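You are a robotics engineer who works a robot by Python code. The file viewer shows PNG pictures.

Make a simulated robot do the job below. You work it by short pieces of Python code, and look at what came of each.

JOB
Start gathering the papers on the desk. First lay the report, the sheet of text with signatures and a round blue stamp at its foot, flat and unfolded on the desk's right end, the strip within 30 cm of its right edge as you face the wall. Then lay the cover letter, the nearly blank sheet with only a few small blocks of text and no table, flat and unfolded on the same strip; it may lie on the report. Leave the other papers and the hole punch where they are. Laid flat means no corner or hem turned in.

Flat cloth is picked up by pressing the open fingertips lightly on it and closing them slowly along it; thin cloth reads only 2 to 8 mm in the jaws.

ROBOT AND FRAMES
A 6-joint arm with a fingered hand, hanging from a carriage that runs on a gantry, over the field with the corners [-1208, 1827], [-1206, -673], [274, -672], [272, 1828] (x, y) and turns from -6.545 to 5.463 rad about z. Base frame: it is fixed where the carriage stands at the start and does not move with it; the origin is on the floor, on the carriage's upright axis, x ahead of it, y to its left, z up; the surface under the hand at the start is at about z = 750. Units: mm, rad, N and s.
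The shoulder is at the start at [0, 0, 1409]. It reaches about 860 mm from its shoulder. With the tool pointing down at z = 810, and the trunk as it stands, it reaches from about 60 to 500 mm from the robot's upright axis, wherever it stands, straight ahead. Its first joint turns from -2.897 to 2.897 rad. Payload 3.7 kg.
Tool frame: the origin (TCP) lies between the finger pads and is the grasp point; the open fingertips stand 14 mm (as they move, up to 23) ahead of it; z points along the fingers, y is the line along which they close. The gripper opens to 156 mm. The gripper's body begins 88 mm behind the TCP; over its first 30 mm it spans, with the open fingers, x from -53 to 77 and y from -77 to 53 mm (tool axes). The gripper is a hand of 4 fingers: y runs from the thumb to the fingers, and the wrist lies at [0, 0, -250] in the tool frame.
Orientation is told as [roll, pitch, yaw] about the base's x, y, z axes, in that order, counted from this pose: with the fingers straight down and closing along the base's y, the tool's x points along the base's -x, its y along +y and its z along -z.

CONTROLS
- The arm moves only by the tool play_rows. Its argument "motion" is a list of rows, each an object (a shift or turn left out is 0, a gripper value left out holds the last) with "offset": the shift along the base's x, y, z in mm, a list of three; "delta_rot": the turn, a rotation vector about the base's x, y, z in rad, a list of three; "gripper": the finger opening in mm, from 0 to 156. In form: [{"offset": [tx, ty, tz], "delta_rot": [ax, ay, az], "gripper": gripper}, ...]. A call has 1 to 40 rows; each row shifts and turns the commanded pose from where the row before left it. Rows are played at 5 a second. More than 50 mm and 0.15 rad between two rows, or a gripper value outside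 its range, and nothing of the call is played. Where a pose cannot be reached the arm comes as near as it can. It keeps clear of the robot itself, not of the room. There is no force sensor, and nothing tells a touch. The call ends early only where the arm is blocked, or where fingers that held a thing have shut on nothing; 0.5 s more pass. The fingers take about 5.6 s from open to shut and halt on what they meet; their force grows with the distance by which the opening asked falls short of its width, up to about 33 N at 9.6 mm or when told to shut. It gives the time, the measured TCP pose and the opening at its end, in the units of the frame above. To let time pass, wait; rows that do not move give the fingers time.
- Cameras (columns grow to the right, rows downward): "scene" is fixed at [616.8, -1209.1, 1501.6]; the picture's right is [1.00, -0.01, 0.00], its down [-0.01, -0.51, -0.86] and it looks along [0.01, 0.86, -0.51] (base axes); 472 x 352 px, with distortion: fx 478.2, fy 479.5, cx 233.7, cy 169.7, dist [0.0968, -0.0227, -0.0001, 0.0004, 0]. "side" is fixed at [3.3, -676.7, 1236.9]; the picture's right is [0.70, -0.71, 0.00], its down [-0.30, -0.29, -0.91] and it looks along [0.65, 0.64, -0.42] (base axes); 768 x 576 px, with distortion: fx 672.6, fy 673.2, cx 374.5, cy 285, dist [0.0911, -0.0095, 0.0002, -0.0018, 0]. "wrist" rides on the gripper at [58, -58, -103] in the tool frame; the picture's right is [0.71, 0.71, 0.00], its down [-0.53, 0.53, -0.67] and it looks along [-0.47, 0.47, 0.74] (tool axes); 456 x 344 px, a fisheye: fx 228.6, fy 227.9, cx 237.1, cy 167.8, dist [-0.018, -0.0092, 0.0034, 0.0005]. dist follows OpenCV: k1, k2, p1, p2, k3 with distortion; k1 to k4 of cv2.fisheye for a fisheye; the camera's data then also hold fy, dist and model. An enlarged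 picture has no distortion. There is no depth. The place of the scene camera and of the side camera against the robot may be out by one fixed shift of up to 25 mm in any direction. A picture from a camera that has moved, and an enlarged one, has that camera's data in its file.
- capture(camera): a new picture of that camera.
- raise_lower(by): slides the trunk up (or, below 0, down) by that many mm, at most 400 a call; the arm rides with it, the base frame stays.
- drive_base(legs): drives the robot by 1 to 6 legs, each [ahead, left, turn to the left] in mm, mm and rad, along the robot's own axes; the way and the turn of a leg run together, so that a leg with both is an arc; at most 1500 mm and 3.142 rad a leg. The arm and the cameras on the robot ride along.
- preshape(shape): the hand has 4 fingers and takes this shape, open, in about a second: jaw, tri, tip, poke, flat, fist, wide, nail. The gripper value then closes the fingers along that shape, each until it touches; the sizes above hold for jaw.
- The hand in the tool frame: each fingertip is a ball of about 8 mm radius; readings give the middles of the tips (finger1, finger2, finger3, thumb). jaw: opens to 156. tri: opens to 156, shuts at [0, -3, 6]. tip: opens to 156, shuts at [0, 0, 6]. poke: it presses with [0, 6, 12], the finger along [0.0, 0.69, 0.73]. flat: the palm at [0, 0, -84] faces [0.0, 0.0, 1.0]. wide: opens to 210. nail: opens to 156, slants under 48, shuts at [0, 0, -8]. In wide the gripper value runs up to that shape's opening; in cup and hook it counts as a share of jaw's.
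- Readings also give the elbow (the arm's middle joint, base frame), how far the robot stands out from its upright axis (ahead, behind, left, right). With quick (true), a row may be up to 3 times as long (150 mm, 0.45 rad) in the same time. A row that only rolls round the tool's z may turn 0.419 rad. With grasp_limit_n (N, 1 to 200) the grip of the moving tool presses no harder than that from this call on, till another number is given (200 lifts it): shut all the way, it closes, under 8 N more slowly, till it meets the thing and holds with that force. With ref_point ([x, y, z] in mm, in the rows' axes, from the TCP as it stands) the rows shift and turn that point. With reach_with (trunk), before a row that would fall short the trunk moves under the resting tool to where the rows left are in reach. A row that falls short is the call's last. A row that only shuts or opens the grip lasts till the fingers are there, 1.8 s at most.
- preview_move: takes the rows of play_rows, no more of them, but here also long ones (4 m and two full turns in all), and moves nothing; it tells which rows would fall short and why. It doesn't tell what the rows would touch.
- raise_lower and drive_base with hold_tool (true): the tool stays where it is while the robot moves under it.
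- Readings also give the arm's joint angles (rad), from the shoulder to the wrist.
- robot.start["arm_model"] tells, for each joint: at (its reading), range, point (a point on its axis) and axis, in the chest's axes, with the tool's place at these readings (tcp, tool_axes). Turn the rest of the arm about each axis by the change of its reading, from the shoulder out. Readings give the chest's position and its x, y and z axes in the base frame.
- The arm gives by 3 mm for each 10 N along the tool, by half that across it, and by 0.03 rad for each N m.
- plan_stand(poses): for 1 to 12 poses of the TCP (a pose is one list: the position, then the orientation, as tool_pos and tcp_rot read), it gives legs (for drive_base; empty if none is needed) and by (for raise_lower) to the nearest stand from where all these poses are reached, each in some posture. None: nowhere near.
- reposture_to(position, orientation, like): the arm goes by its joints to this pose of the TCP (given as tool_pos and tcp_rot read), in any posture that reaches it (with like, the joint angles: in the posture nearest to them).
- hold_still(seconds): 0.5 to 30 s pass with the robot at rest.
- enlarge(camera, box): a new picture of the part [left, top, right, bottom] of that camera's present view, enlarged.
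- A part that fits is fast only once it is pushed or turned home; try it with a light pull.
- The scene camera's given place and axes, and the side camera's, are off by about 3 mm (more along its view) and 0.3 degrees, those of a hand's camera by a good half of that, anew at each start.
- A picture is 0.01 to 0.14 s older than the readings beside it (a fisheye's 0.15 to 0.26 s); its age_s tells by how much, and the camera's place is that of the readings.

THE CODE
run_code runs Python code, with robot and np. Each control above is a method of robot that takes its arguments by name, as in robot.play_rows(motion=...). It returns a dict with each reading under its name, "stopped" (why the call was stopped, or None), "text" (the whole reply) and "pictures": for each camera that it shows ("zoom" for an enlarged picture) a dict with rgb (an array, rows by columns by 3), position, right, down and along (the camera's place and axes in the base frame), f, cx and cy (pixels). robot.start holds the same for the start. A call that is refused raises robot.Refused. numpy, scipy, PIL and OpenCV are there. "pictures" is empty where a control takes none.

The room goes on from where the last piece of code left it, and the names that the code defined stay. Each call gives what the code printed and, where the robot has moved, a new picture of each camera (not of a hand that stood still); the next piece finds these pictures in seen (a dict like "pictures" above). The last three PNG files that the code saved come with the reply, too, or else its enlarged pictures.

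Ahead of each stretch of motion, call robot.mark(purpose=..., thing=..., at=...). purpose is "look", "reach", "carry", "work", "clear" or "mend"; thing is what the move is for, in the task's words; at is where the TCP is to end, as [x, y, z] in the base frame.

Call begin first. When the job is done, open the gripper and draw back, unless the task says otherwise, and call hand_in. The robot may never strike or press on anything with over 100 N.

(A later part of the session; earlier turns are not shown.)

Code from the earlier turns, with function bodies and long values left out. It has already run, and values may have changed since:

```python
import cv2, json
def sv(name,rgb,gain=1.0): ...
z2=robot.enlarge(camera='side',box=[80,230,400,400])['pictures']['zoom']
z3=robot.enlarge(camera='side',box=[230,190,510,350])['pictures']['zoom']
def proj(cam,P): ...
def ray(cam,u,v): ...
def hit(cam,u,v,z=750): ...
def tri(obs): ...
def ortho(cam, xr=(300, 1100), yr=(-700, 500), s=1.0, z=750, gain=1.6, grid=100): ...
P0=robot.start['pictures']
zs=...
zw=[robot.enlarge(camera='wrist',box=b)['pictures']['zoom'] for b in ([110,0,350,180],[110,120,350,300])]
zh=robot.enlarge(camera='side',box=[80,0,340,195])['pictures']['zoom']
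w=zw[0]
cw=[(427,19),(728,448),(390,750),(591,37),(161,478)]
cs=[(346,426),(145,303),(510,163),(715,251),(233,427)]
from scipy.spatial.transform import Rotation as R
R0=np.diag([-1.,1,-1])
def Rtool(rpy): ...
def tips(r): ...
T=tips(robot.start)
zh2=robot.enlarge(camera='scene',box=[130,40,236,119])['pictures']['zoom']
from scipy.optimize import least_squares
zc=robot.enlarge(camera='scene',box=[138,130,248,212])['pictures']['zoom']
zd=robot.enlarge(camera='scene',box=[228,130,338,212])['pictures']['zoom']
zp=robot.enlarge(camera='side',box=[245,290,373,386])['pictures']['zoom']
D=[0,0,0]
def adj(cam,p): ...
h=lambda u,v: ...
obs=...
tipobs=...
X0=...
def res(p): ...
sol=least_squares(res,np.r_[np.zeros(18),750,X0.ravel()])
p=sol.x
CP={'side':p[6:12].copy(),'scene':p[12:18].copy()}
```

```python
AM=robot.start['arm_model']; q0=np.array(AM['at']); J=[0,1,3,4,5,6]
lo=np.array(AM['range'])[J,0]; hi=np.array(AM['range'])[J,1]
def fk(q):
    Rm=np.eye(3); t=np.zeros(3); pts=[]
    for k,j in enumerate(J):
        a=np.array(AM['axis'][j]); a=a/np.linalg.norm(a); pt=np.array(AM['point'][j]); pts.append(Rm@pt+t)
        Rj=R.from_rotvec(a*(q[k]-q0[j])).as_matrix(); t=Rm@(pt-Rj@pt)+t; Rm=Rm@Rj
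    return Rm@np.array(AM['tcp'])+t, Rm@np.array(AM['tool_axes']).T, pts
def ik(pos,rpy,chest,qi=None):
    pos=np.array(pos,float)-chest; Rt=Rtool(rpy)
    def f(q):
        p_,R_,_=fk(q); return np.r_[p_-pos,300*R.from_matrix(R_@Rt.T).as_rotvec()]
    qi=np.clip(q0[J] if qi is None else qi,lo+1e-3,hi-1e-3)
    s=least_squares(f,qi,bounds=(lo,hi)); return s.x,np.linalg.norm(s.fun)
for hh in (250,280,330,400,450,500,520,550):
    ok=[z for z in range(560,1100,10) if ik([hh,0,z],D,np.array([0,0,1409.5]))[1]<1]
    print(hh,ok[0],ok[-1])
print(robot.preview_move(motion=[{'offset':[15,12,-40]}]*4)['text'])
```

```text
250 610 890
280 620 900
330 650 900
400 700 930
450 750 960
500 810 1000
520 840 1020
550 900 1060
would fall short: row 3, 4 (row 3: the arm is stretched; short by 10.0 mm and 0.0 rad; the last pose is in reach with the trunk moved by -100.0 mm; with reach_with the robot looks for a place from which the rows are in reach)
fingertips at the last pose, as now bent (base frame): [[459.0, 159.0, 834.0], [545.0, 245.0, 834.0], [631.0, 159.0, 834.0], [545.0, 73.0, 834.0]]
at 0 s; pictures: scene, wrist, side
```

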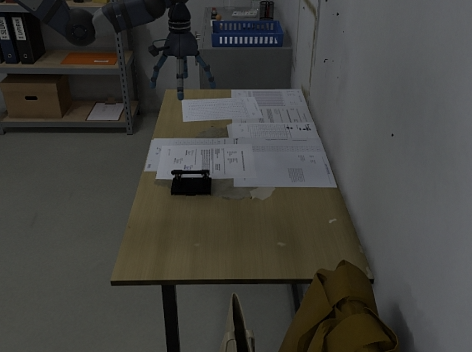

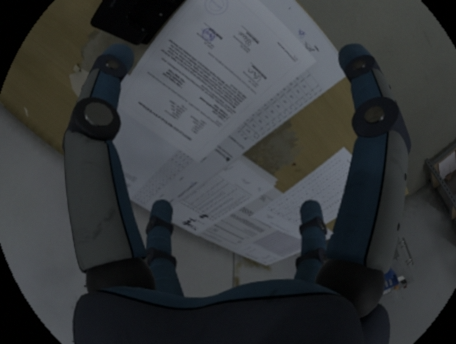

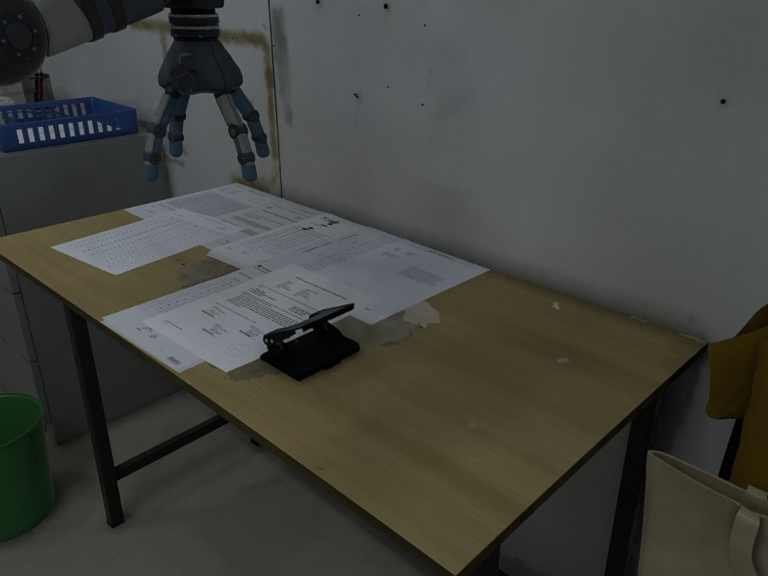

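```python
S={'r':robot.start,'cmd':np.array(robot.start['tool_pos'],float),'rot':R.from_euler('xyz',robot.start['tcp_rot'])}
def rep(r):
    S['r']=r
    print('t',r['clock'],'stopped',r['stopped'],'pos',r['tool_pos'],'rot',r['tcp_rot'],'w',r['gripper_width'],'cmd',S['cmd'].round(1))
    print('  tips',r['fingertips'],'chest',r['chest position'],'q',r['joint angles'])
    return r
def rows_from(P,G=None,RP=None):
    rows=[];c=S['cmd'].copy();ro=S['rot']
    for i,p_ in enumerate(P):
        row={'offset':[float(x) for x in np.array(p_)-c]}; c=np.array(p_,float)
        if RP is not None:
            rn=R.from_euler('xyz',RP[i]); row['delta_rot']=[float(x) for x in (rn*ro.inv()).as_rotvec()]; ro=rn
        if G is not None: row['gripper']=float(G[i] if np.ndim(G) else G)
        rows.append(row)
    return rows,c,ro
def play(P,G=None,RP=None,**kw):
    rows,c,ro=rows_from(P,G,RP)
    r=robot.play_rows(motion=rows,**kw); S['cmd']=c; S['rot']=ro
    if r['stopped']: print(r['text'])
    return rep(r)
def ease(n): 
    t=np.arange(1,n+1)/n; return t*t*(3-2*t)
def line(to,n): return S['cmd']+np.outer(ease(n),np.array(to,float)-S['cmd'])
robot.mark(purpose='reach',thing='report',at=[548,155,765])
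rep(robot.preshape(shape='tip'))
play(line([508,128,875],10),G=62,RP=[D]*10)
rep(robot.drive_base(legs=[[266,-100,0]],hold_tool=True))
```

```text
t 0.9 stopped None pos [486.3, 110.7, 999.8] rot [0.001, -0.002, -0.001] w 155.9 cmd [486.3 110.7 999.7]
  tips [[111.8, 0.4, -9.2], [-0.4, 85.8, 6.4], [-112.7, 0.5, -9.2], [0.2, -86.2, 5.1]] chest [0.2, 1.2, 1409.5] q [-0.225, 0.688, 0.0, 1.323, 0.0, -2.011, -1.346]
t 3.4 stopped None pos [506.5, 125.6, 875.3] rot [0.001, 0.0, -0.001] w 60.9 cmd [508. 128. 875.]
  tips [[114.0, -0.5, -9.6], [0.3, 38.0, 6.4], [-114.1, -0.5, -9.9], [0.2, -40.0, 6.2]] chest [0.2, 1.2, 1409.5] q [-0.244, 0.77, 0.0, 0.688, 0.0, -1.457, -1.326]
t 9.6 stopped None pos [502.7, 127.9, 874.7] rot [0.0, -0.003, -0.005] w 61.1 cmd [508. 128. 875.]
  tips [[113.0, 0.8, -9.8], [-0.1, 38.7, 5.9], [-112.9, 0.1, -10.0], [-0.5, -38.5, 6.3]] chest [259.7, -99.8, 1408.2] q [-0.756, 0.096, 0.0, 1.798, -0.002, -1.892, -0.813]
at 10 s; pictures: scene, wrist, side
```

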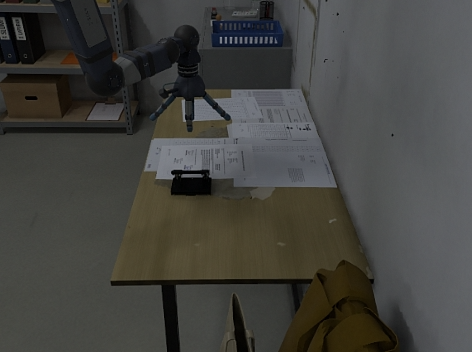

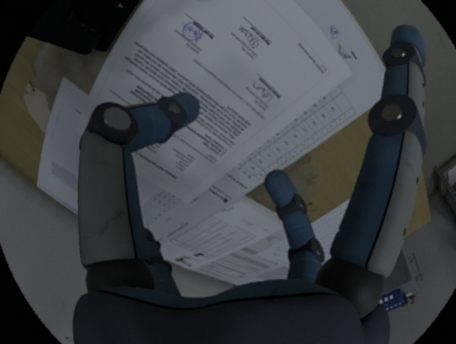

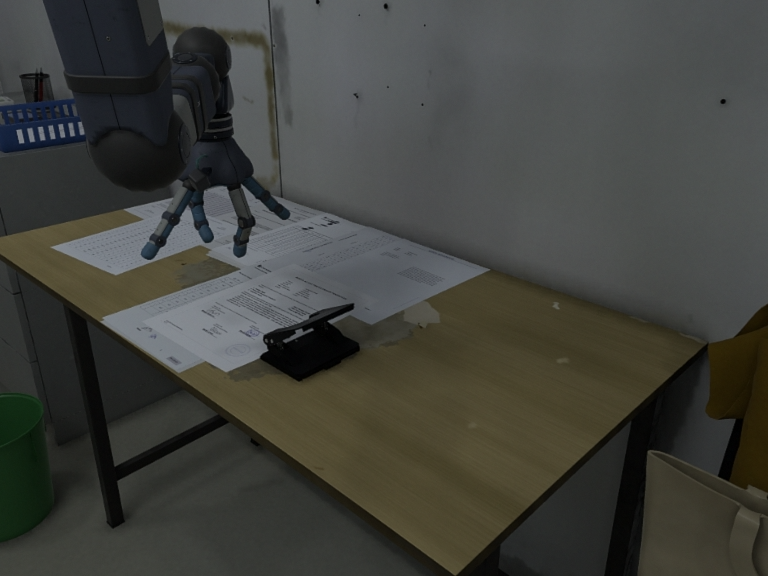

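```python
S['cmd']=np.array(S['r']['tool_pos'],float); S['rot']=R.from_euler('xyz',S['r']['tcp_rot'])
a=S['cmd'].copy(); b=np.array([548,152,771.])
def bez(pts,n):
    pts=np.array(pts,float); out=[]
    for t in ease(n):
        q=pts.copy()
        while len(q)>1: q=q[:-1]*(1-t)+q[1:]*t
        out.append(q[0])
    return np.array(out)
r=play(bez([a,[548,152,830],b],9),RP=[D]*9)
def zoomat(camn,P,half=60):
    c=adj(P0[camn],CP[camn]); u,v=proj(c,P); H,W=np.asarray(c['rgb']).shape[:2]
    hv=half*H/W; u=np.clip(u,half,W-half); v=np.clip(v,hv,H-hv)
    z=robot.enlarge(camera=camn,box=[int(u-half),int(v-hv),int(u+half),int(v+hv)])['pictures']['zoom']
    return adj(z,CP[camn])
def look(P,hs=110,hc=60,wb=[130,30,350,250]):
    A=zoomat('side',P,hs); B=zoomat('scene',P,hc); C=robot.enlarge(camera='wrist',box=wb)['pictures']['zoom']
    sv('z0.png',A['rgb'],1.7); sv('z1.png',cv2.resize(np.asarray(B['rgb']),None,fx=2,fy=2,interpolation=cv2.INTER_CUBIC),1.7)
    sv('z2.png',cv2.resize(np.asarray(C['rgb']),None,fx=2,fy=2,interpolation=cv2.INTER_CUBIC),1.7)
    return A,B,C
print(tips(r))
Z=look([548,130,770])
```

```text
t 11.7 stopped None pos [546.4, 150.1, 771.0] rot [-0.003, 0.001, 0.004] w 61.1 cmd [548. 152. 771.]
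  tips [[113.0, 0.8, -9.8], [-0.1, 38.7, 5.9], [-112.9, 0.1, -10.0], [-0.5, -38.5, 6.3]] chest [259.5, -100.0, 1408.2] q [-0.719, 0.262, 0.0, 1.185, 0.0, -1.449, -0.86]
[[433.407 150.477 780.911]
 [546.339 188.782 764.984]
 [659.309 150.682 780.887]
 [547.048 111.584 764.815]]
at 12 s; pictures: scene, wrist, side, z0.png, z1.png, z2.png
```

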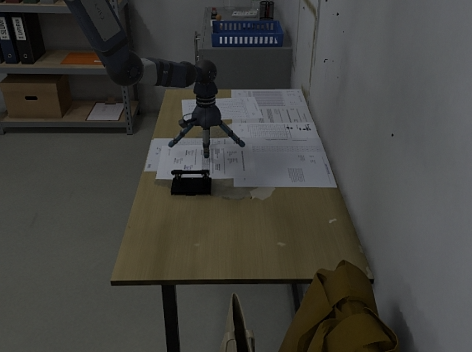

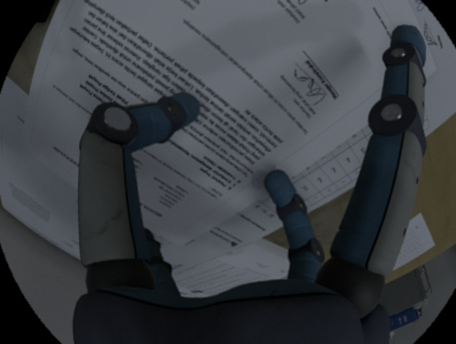

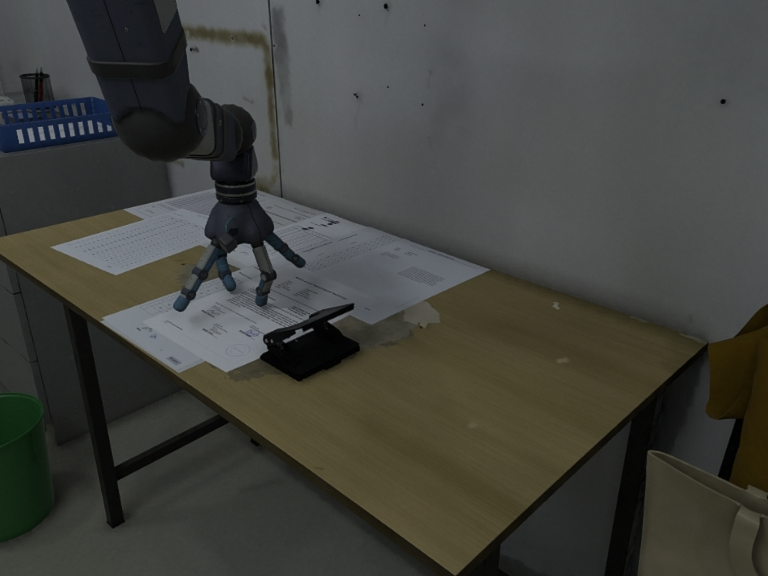

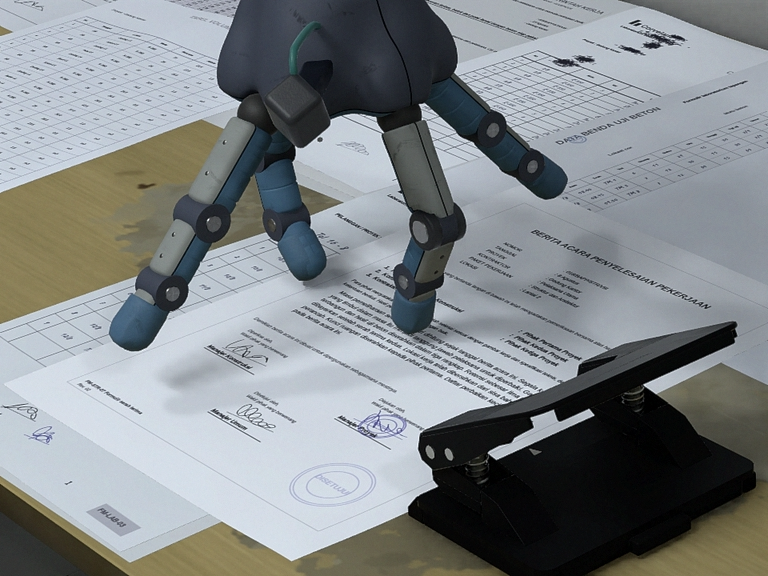

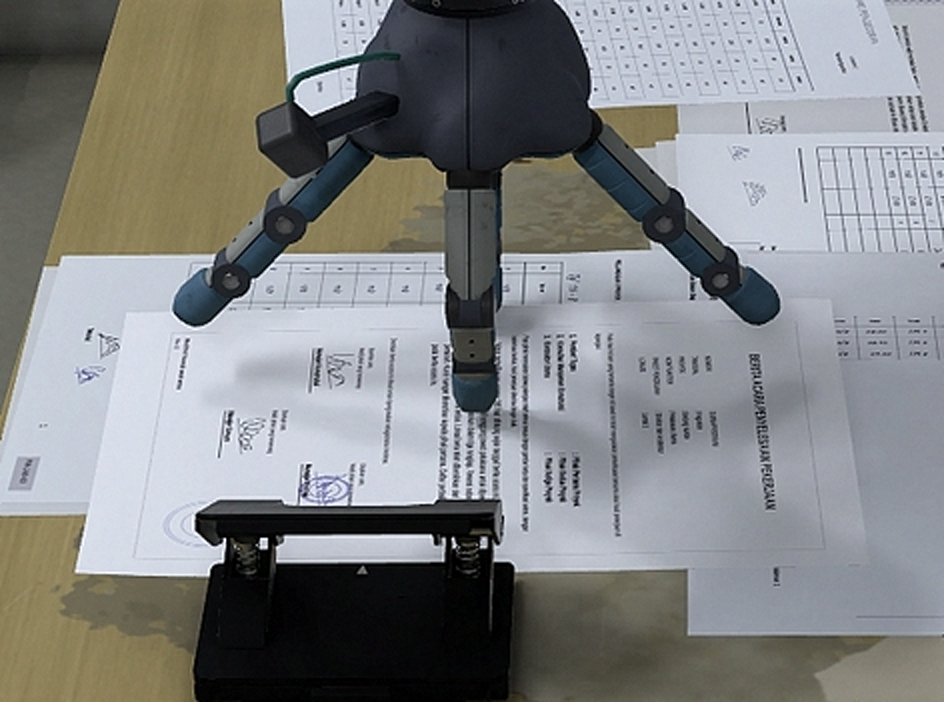

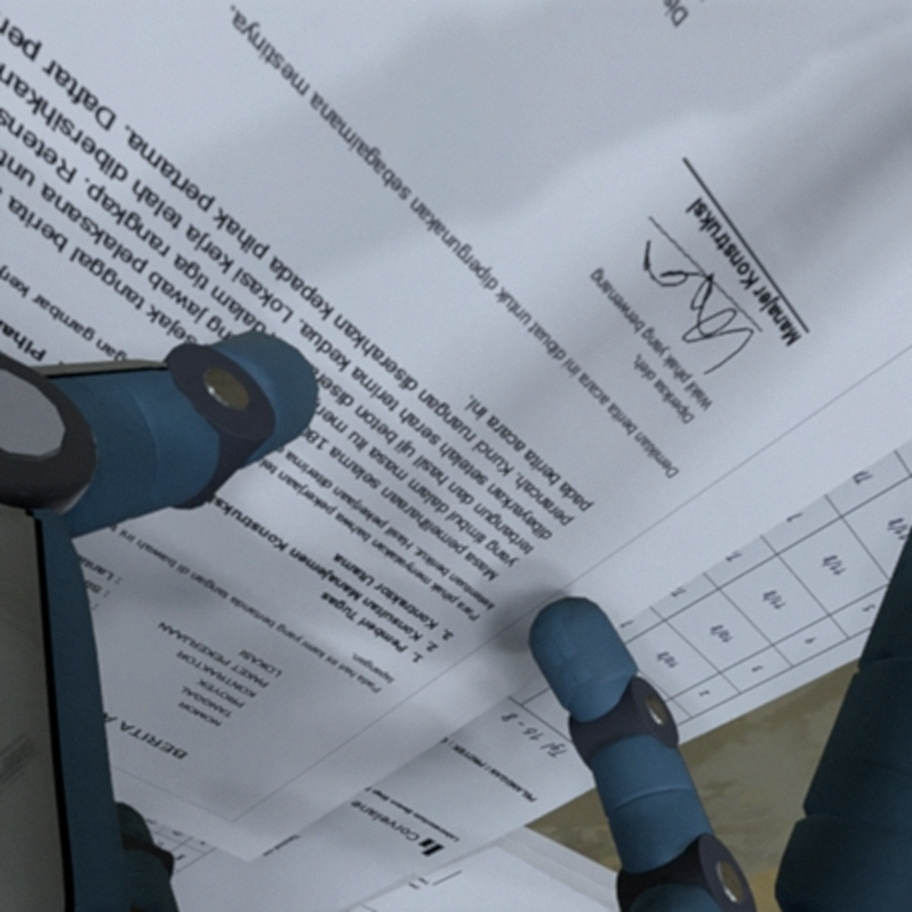

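```python
r=play(line([548,152,763.5],4))
print(tips(r))
Z=look([548,130,770],hs=70)
```

```text
t 12.8 stopped None pos [548.1, 150.2, 766.6] rot [-0.001, 0.001, 0.004] w 61.9 cmd [548.  152.  763.5]
  tips [[113.0, 0.8, -9.8], [0.5, 38.8, 5.7], [-112.9, 0.1, -10.0], [-0.5, -38.5, 6.3]] chest [259.4, -99.8, 1408.3] q [-0.717, 0.269, 0.0, 1.148, -0.005, -1.419, -0.857]
[[435.108 150.558 776.512]
 [547.439 188.992 760.862]
 [661.009 150.762 776.487]
 [548.748 111.696 760.338]]
at 13 s; pictures: scene, wrist, side, z0.png, z1.png, z2.png
```

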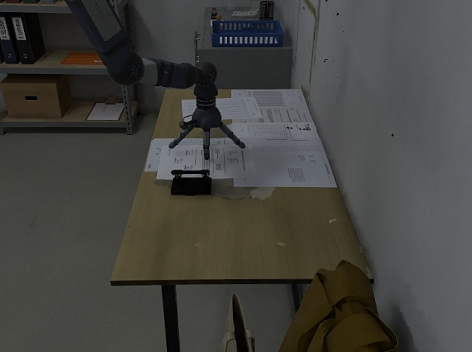

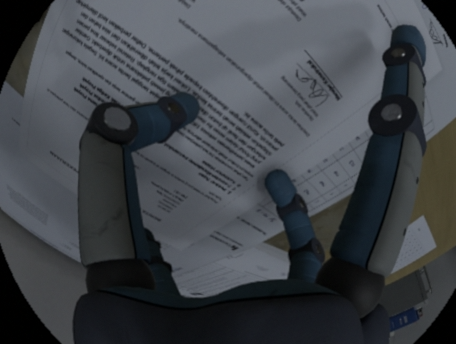

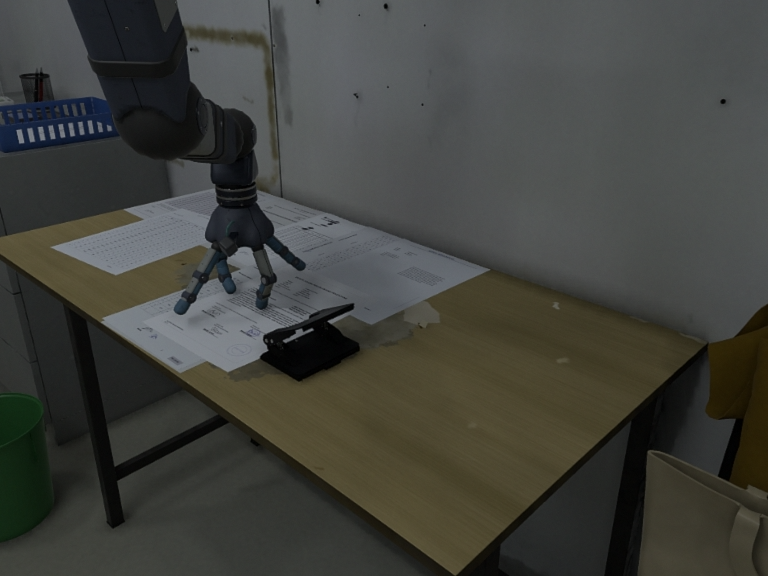

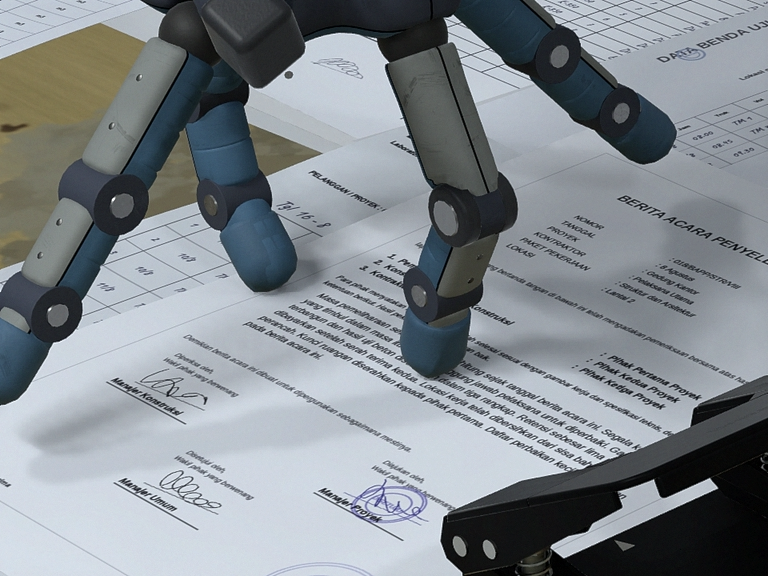

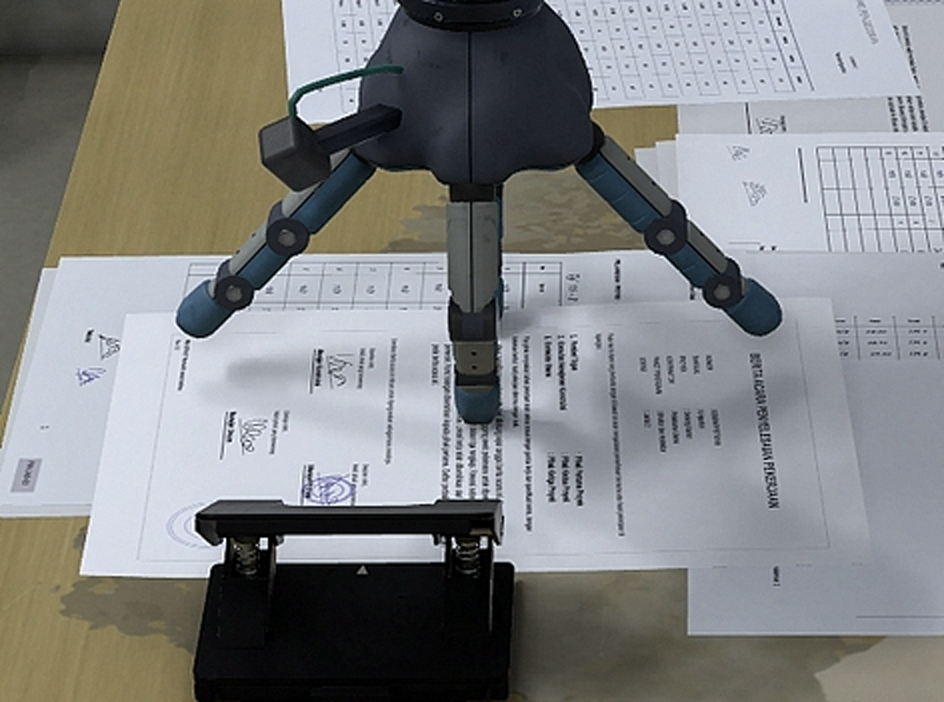

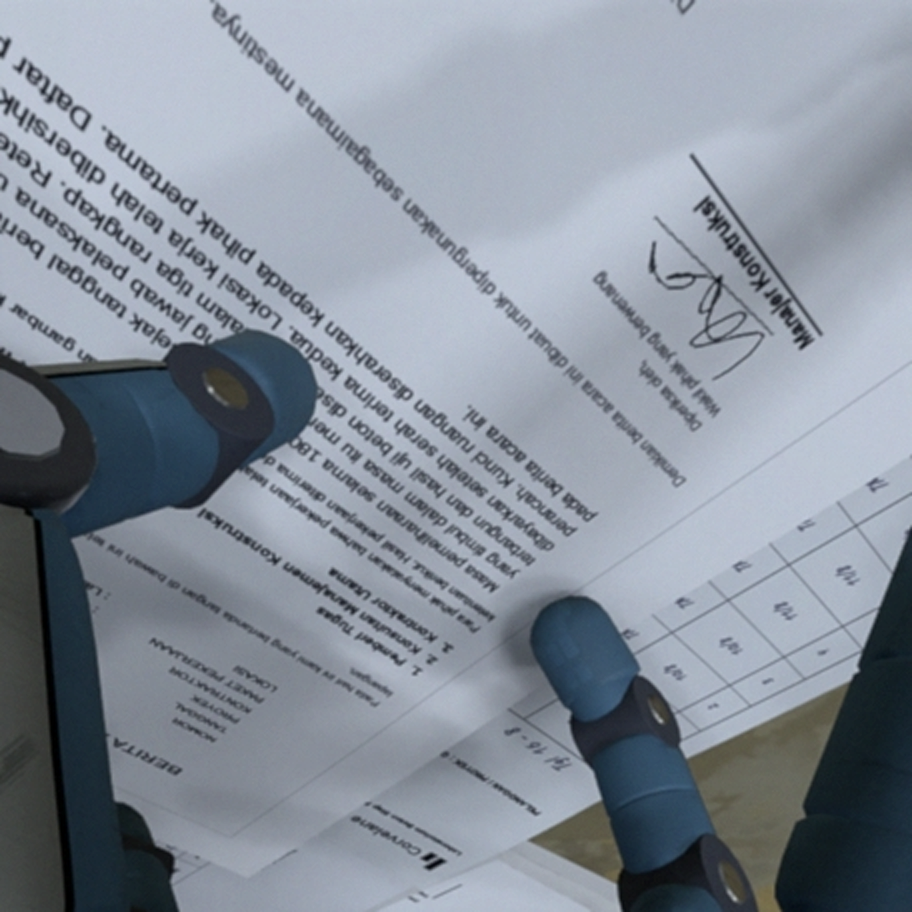

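```python
robot.mark(purpose='work',thing='report',at=[548,152,766])
G=[58,54,50,46,42,38,34]
r=play(line([548,152,764.5],len(G)),G=G)
print(tips(r))
Z=look([548,130,770],hs=120)
```

```text
t 16.8 stopped None pos [547.1, 152.8, 765.8] rot [-0.003, 0.001, 0.004] w 31.5 cmd [548.  152.  764.5]
  tips [[113.9, 0.0, -11.3], [0.0, 22.1, 6.3], [-115.6, -0.5, -12.6], [0.1, -24.4, 6.1]] chest [259.5, -99.9, 1408.2] q [-0.723, 0.271, 0.0, 1.147, 0.002, -1.419, -0.859]
[[433.212 152.378 777.214]
 [547.005 174.881 759.434]
 [662.713 152.8   778.286]
 [547.092 128.382 759.773]]
at 17 s; pictures: scene, wrist, side, z0.png, z1.png, z2.png
```

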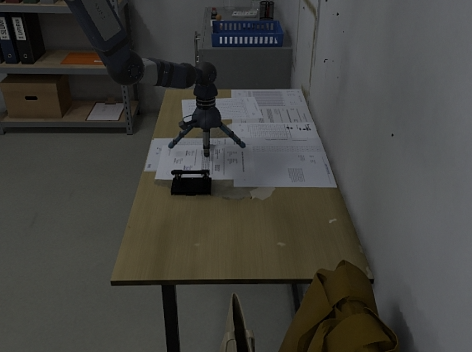

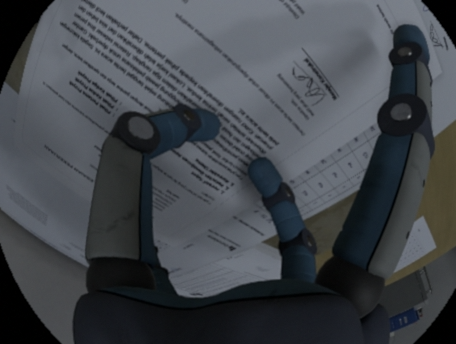

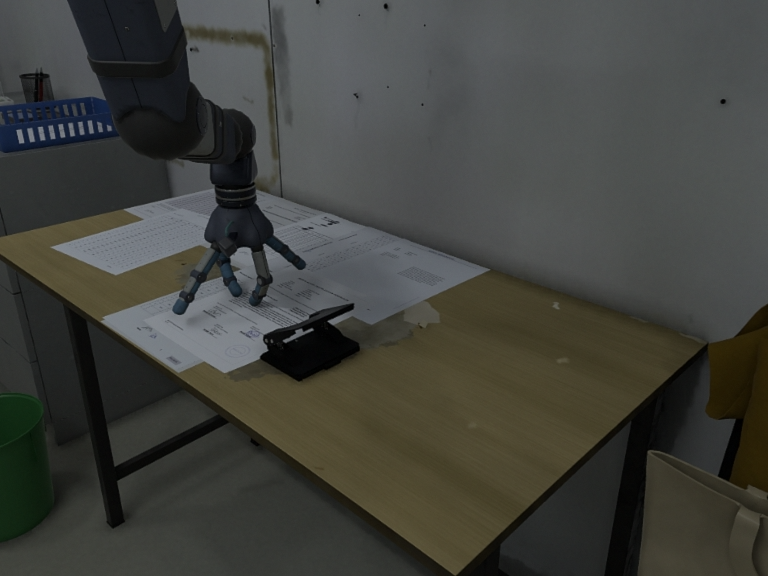

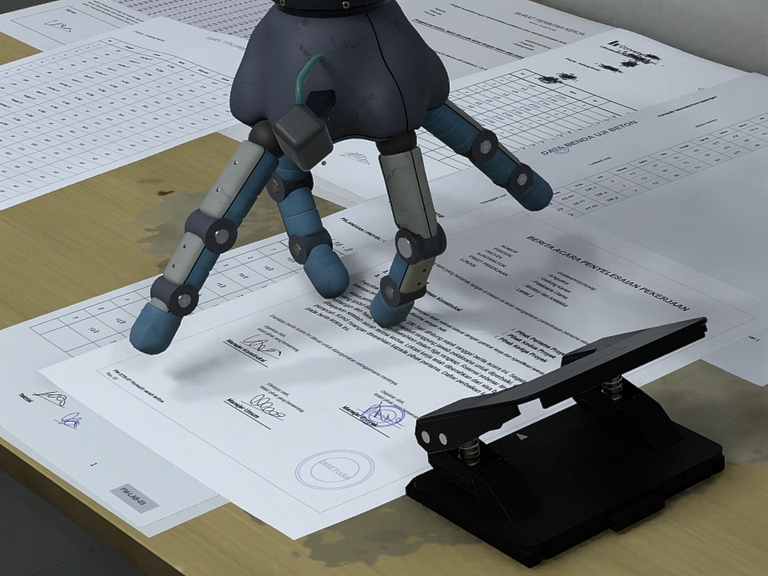

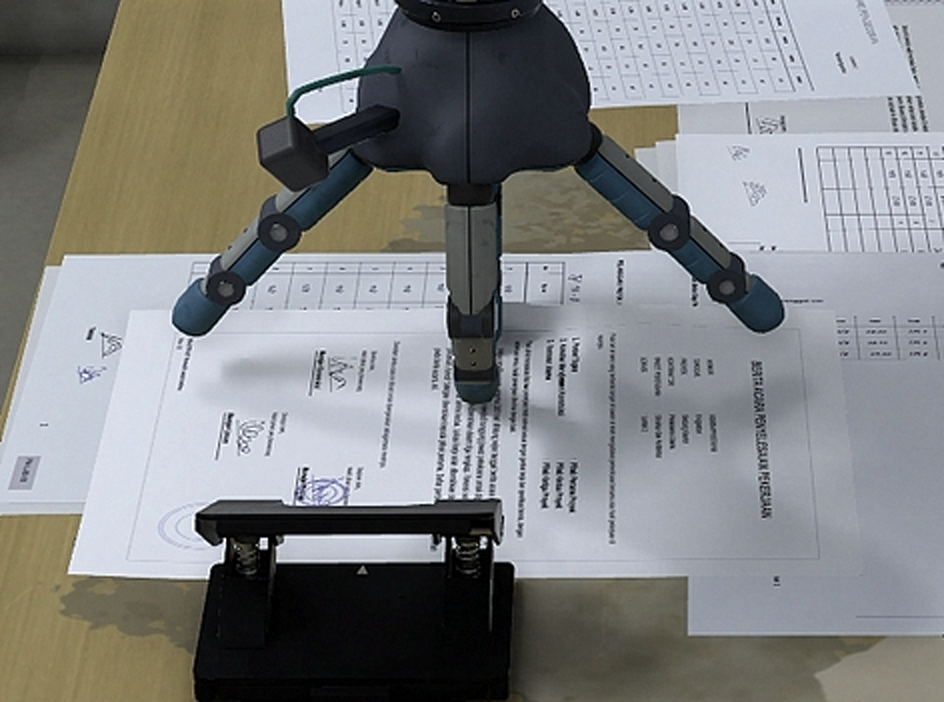

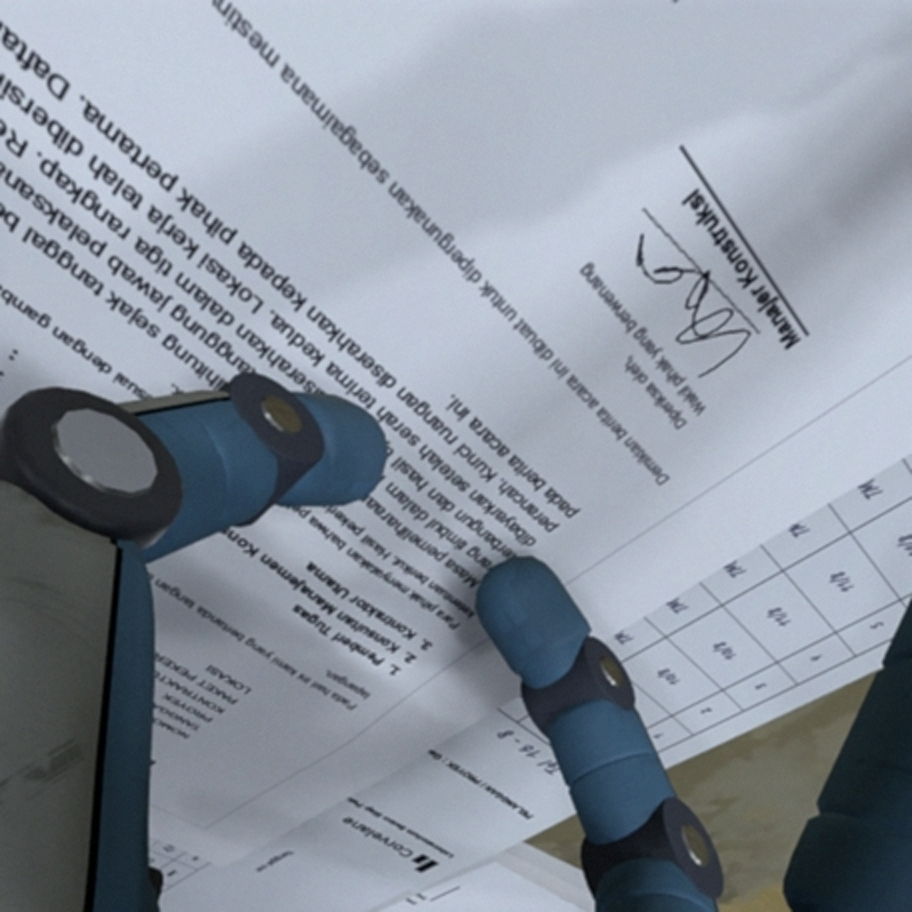

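```python
def cal(pics):
    return {k:(adj(v,CP[k]) if k in CP else v) for k,v in pics.items()}
Wz=robot.enlarge(camera='wrist',box=[140,150,300,290])['pictures']['zoom']
sv('z0.png',ortho(Z[2],(440,720),(40,280),s=3.5,z=752,gain=1.9,grid=50))
sv('z1.png',ortho(Z[1],(340,740),(-100,300),s=2.4,z=752,gain=1.6,grid=50))
sv('z2.png',ortho(adj(zc,CP['scene']),(340,740),(-100,300),s=2.4,z=752,gain=1.6,grid=50))
print(r['text'])
```

```text
clock: 16.8
tool_pos: [547.1, 152.8, 765.8]
tcp_rot: [-0.003, 0.001, 0.004]
gripper_width: 31.5
shape: tip
fingertips: [[113.9, 0.0, -11.3], [0.0, 22.1, 6.3], [-115.6, -0.5, -12.6], [0.1, -24.4, 6.1]]
joint angles: [-0.723, 0.271, 0.0, 1.147, 0.002, -1.419, -0.859]
elbow: [354.1, -17.3, 1090.2]
joints allow a turn about the tool's z of: [3.84, -2.094]
trunk travel left (down, up): [-475.0, 204.0]
robot x, y, heading: [261.1, -101.9, -0.003]
stands out: [413.0, 94.0, 317.0, 94.0]
chest position: [259.5, -99.9, 1408.2]
chest axes: [[1.0, -0.0046, 0.0], [0.0046, 1.0, 0.0], [0.0, 0.0, 1.0]]
at 17 s; pictures: z0.png, z1.png, z2.png
```

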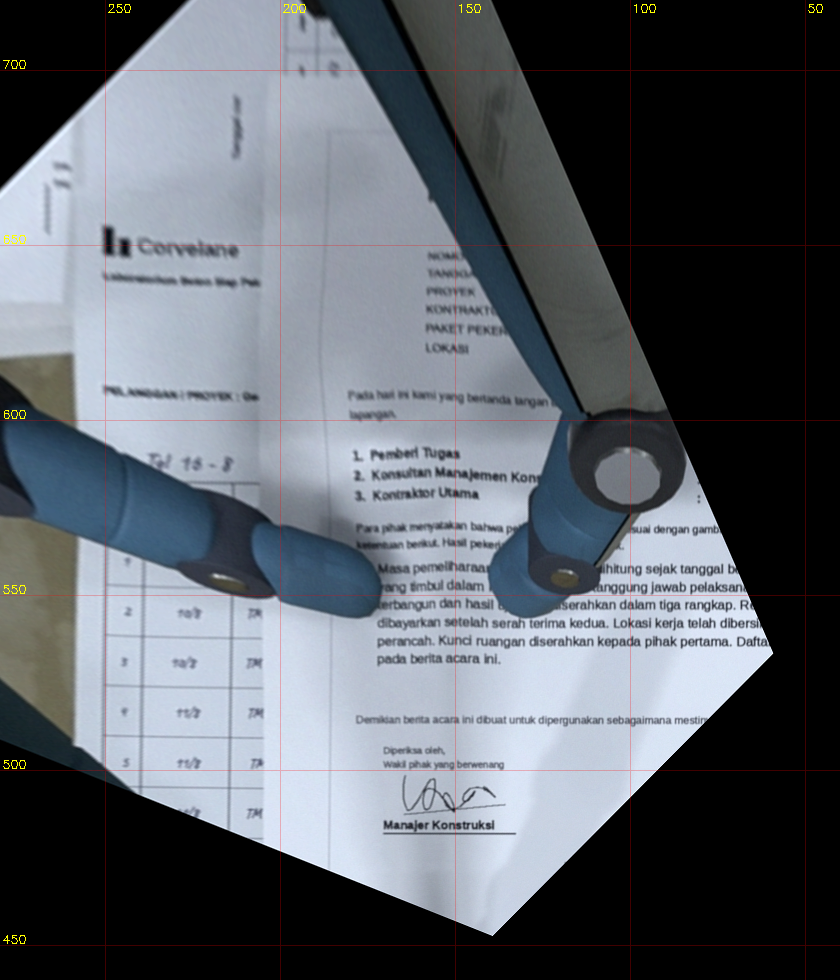

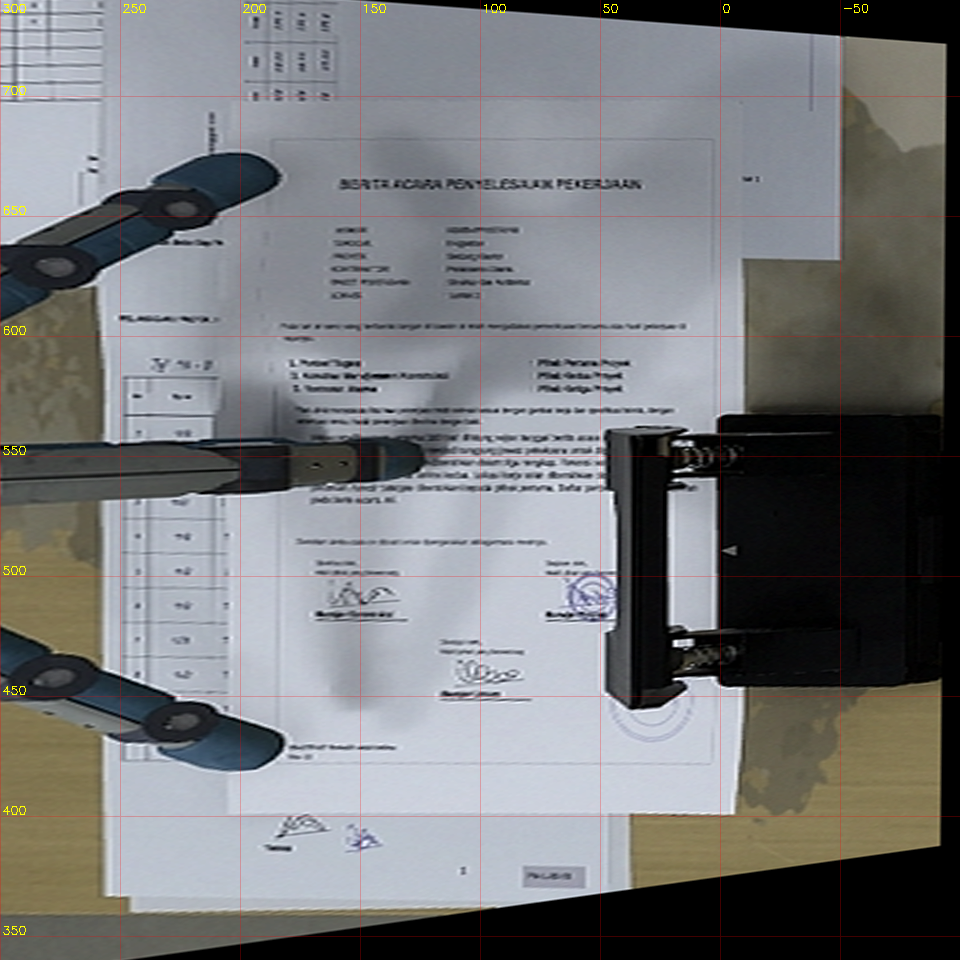

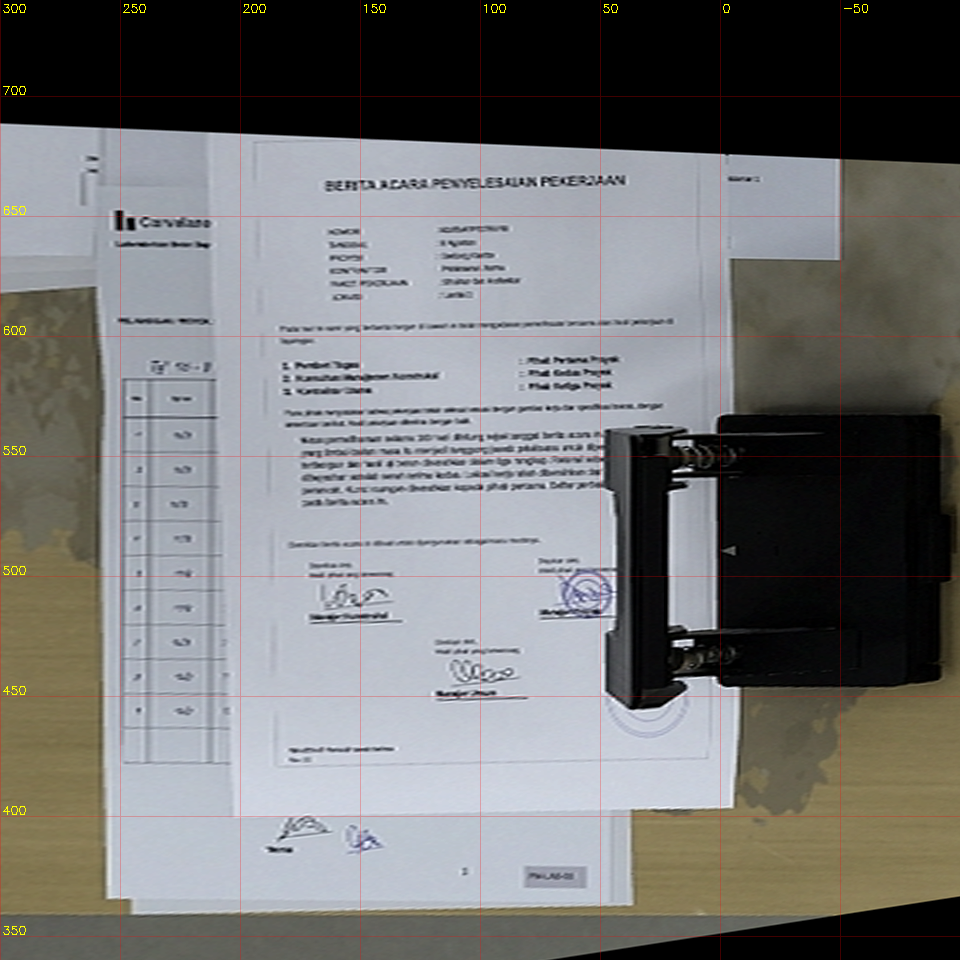

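```python
def ori(roll=0,yaw=-np.pi/4,pitch=0): return (R.from_rotvec([roll,pitch,0])*R.from_rotvec([0,0,yaw])).as_euler('xyz')
robot.mark(purpose='mend',thing='report',at=[548,243,766])
a=S['cmd'].copy(); n=9; e=ease(n)
play(bez([a,a+[0,0,30],[548,225,790]],n),RP=[ori(0.045*t,-np.pi/4*t) for t in e])
rep(robot.preshape(shape='jaw'))
r=play(bez([S['cmd'],[548,243,785],[548,243,766]],6))
print(tips(r))
Z=look([548,190,770],hs=120)
```

```text
t 19.1 stopped None pos [547.9, 224.6, 789.4] rot [0.034, 0.031, -0.783] w 34.7 cmd [548. 225. 790.]
  tips [[114.1, -0.7, -10.2], [0.1, 25.1, 6.1], [-115.6, -0.5, -12.6], [-0.2, -24.7, 6.7]] chest [259.4, -100.0, 1408.2] q [-0.799, 0.407, 0.0, 1.028, -0.18, -1.398, 0.187]
t 20.0 stopped None pos [547.9, 224.6, 789.4] rot [0.032, 0.031, -0.783] w 150.9 cmd [548. 225. 790.]
  tips [[83.0, 0.6, 7.5], [-0.6, 84.5, 6.5], [-85.8, -0.4, 6.7], [0.6, -84.9, 7.2]] chest [259.5, -100.0, 1408.2] q [-0.799, 0.407, 0.0, 1.028, -0.182, -1.398, 0.187]
t 21.7 stopped None pos [546.6, 242.4, 767.0] rot [0.032, 0.029, -0.783] w 154.6 cmd [548. 243. 766.]
  tips [[85.8, 1.1, 6.1], [0.4, 85.0, 6.6], [-85.8, -0.4, 6.7], [-0.2, -86.3, 6.1]] chest [259.5, -99.9, 1408.2] q [-0.845, 0.497, 0.0, 0.782, -0.091, -1.243, 0.14]
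[[486.599 303.94  763.429]
 [606.315 303.128 763.136]
 [607.121 181.907 757.806]
 [485.852 181.44  758.14 ]]
at 22 s; pictures: scene, wrist, side, z0.png, z1.png, z2.png
```

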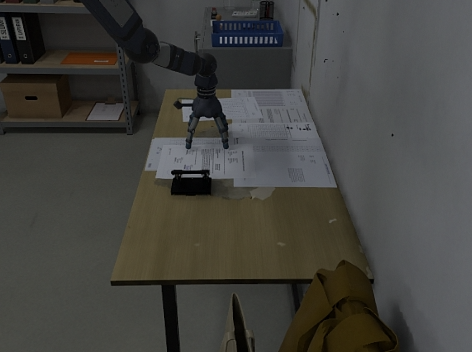

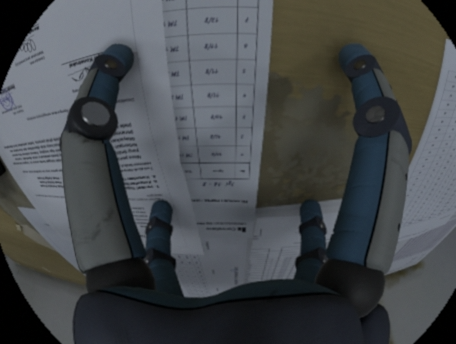

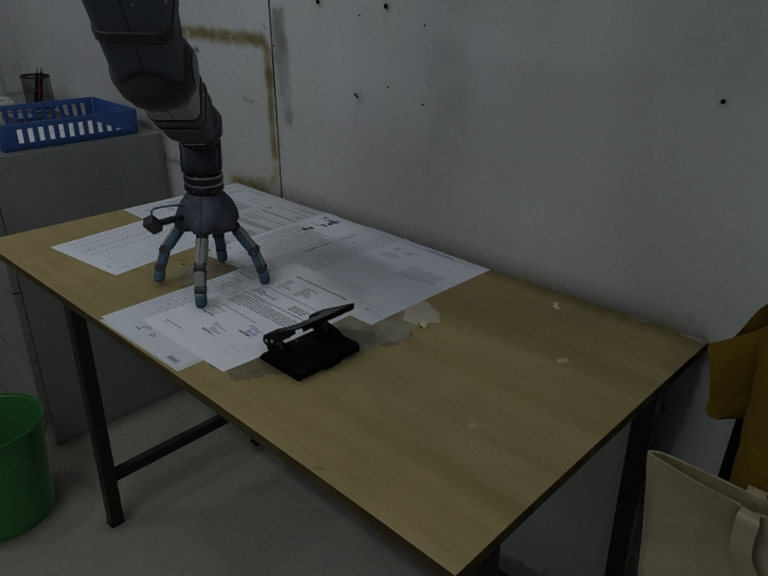

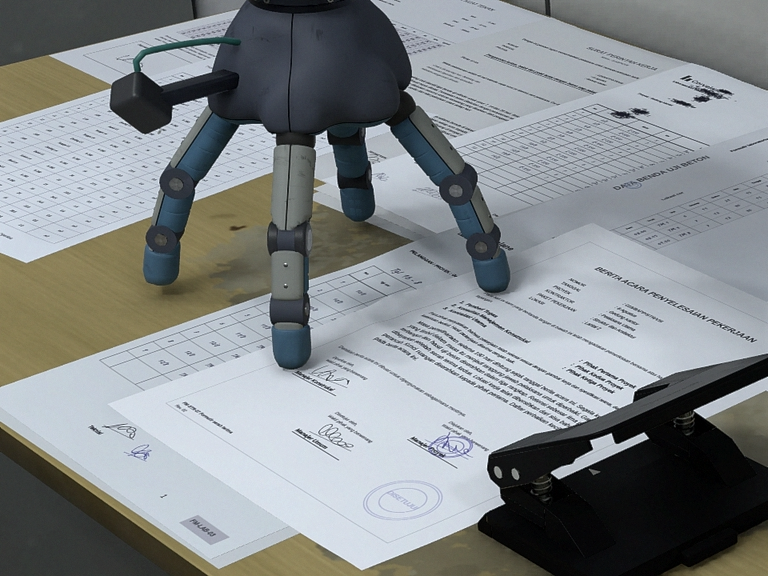

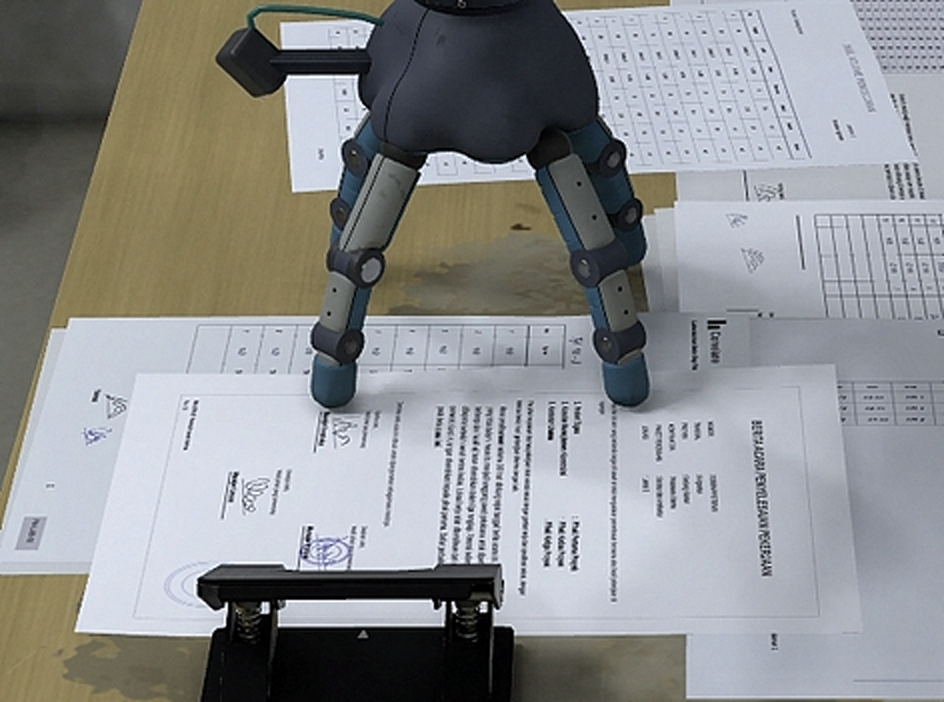

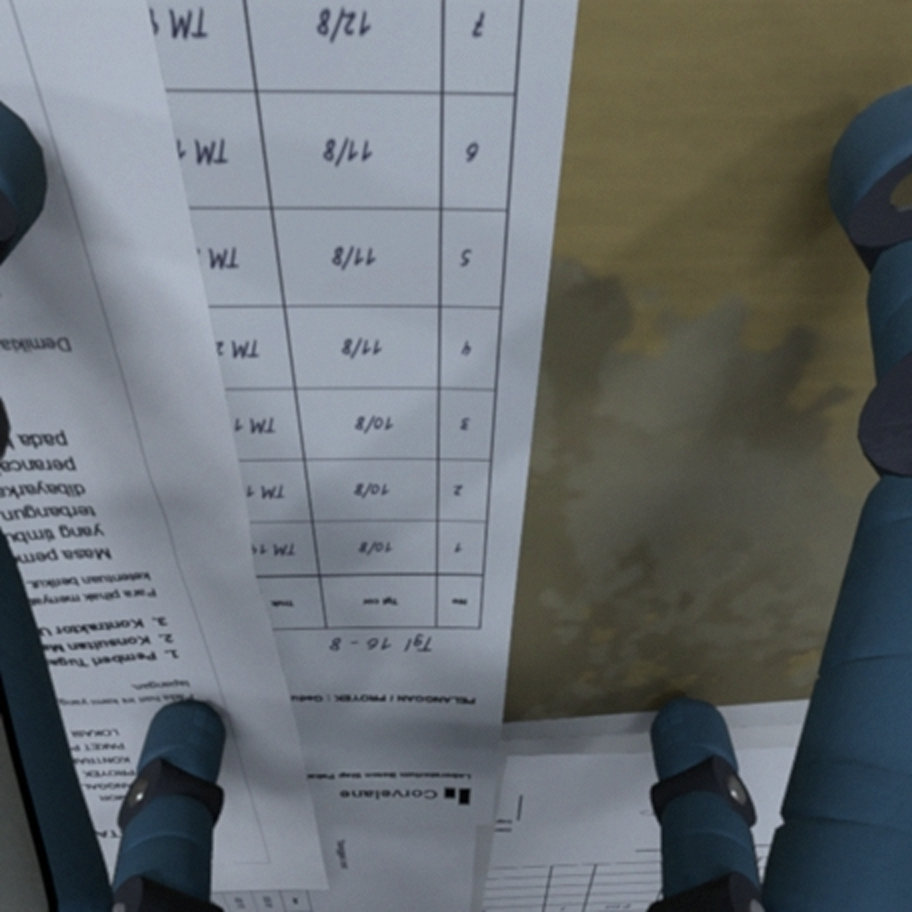

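```python
Tt=tips(r)
A=zoomat('side',(Tt[2]+Tt[3])/2,64); sv('z0.png',A['rgb'],1.8)
C=robot.enlarge(camera='wrist',box=[125,170,205,250])['pictures']['zoom']; sv('z1.png',cv2.resize(np.asarray(C['rgb']),None,fx=2,fy=2,interpolation=cv2.INTER_CUBIC),2)
# height of the sheet: match the wrist's present view with its first view
Cn=robot.enlarge(camera='wrist',box=[100,20,300,220])['pictures']['zoom']
def g(im): 
    a=cv2.cvtColor(im,cv2.COLOR_RGB2GRAY).astype(np.float32); return cv2.GaussianBlur(a,(0,0),2)-cv2.GaussianBlur(a,(0,0),10)
ref=A
for z in (747,749,751,753):
    a_=g(ortho(Cn,(480,600),(206,256),s=4,z=z,grid=0)); b_=g(ortho(w,(470,610),(196,266),s=4,z=z,grid=0))
    m=cv2.matchTemplate(b_,a_,cv2.TM_CCOEFF_NORMED); _,mx,_,loc=cv2.minMaxLoc(m); print(z,round(mx,3),(np.array(loc)-40)/4)
sv('z2.png',ortho(Cn,(440,680),(120,330),s=4,z=751,gain=1.9,grid=50))
```

```text
747 0.632 [-1.    3.25]
749 0.729 [0.  2.5]
751 0.765 [1. 2.]
753 0.727 [2.   1.25]
at 22 s; pictures: z0.png, z1.png, z2.png
```

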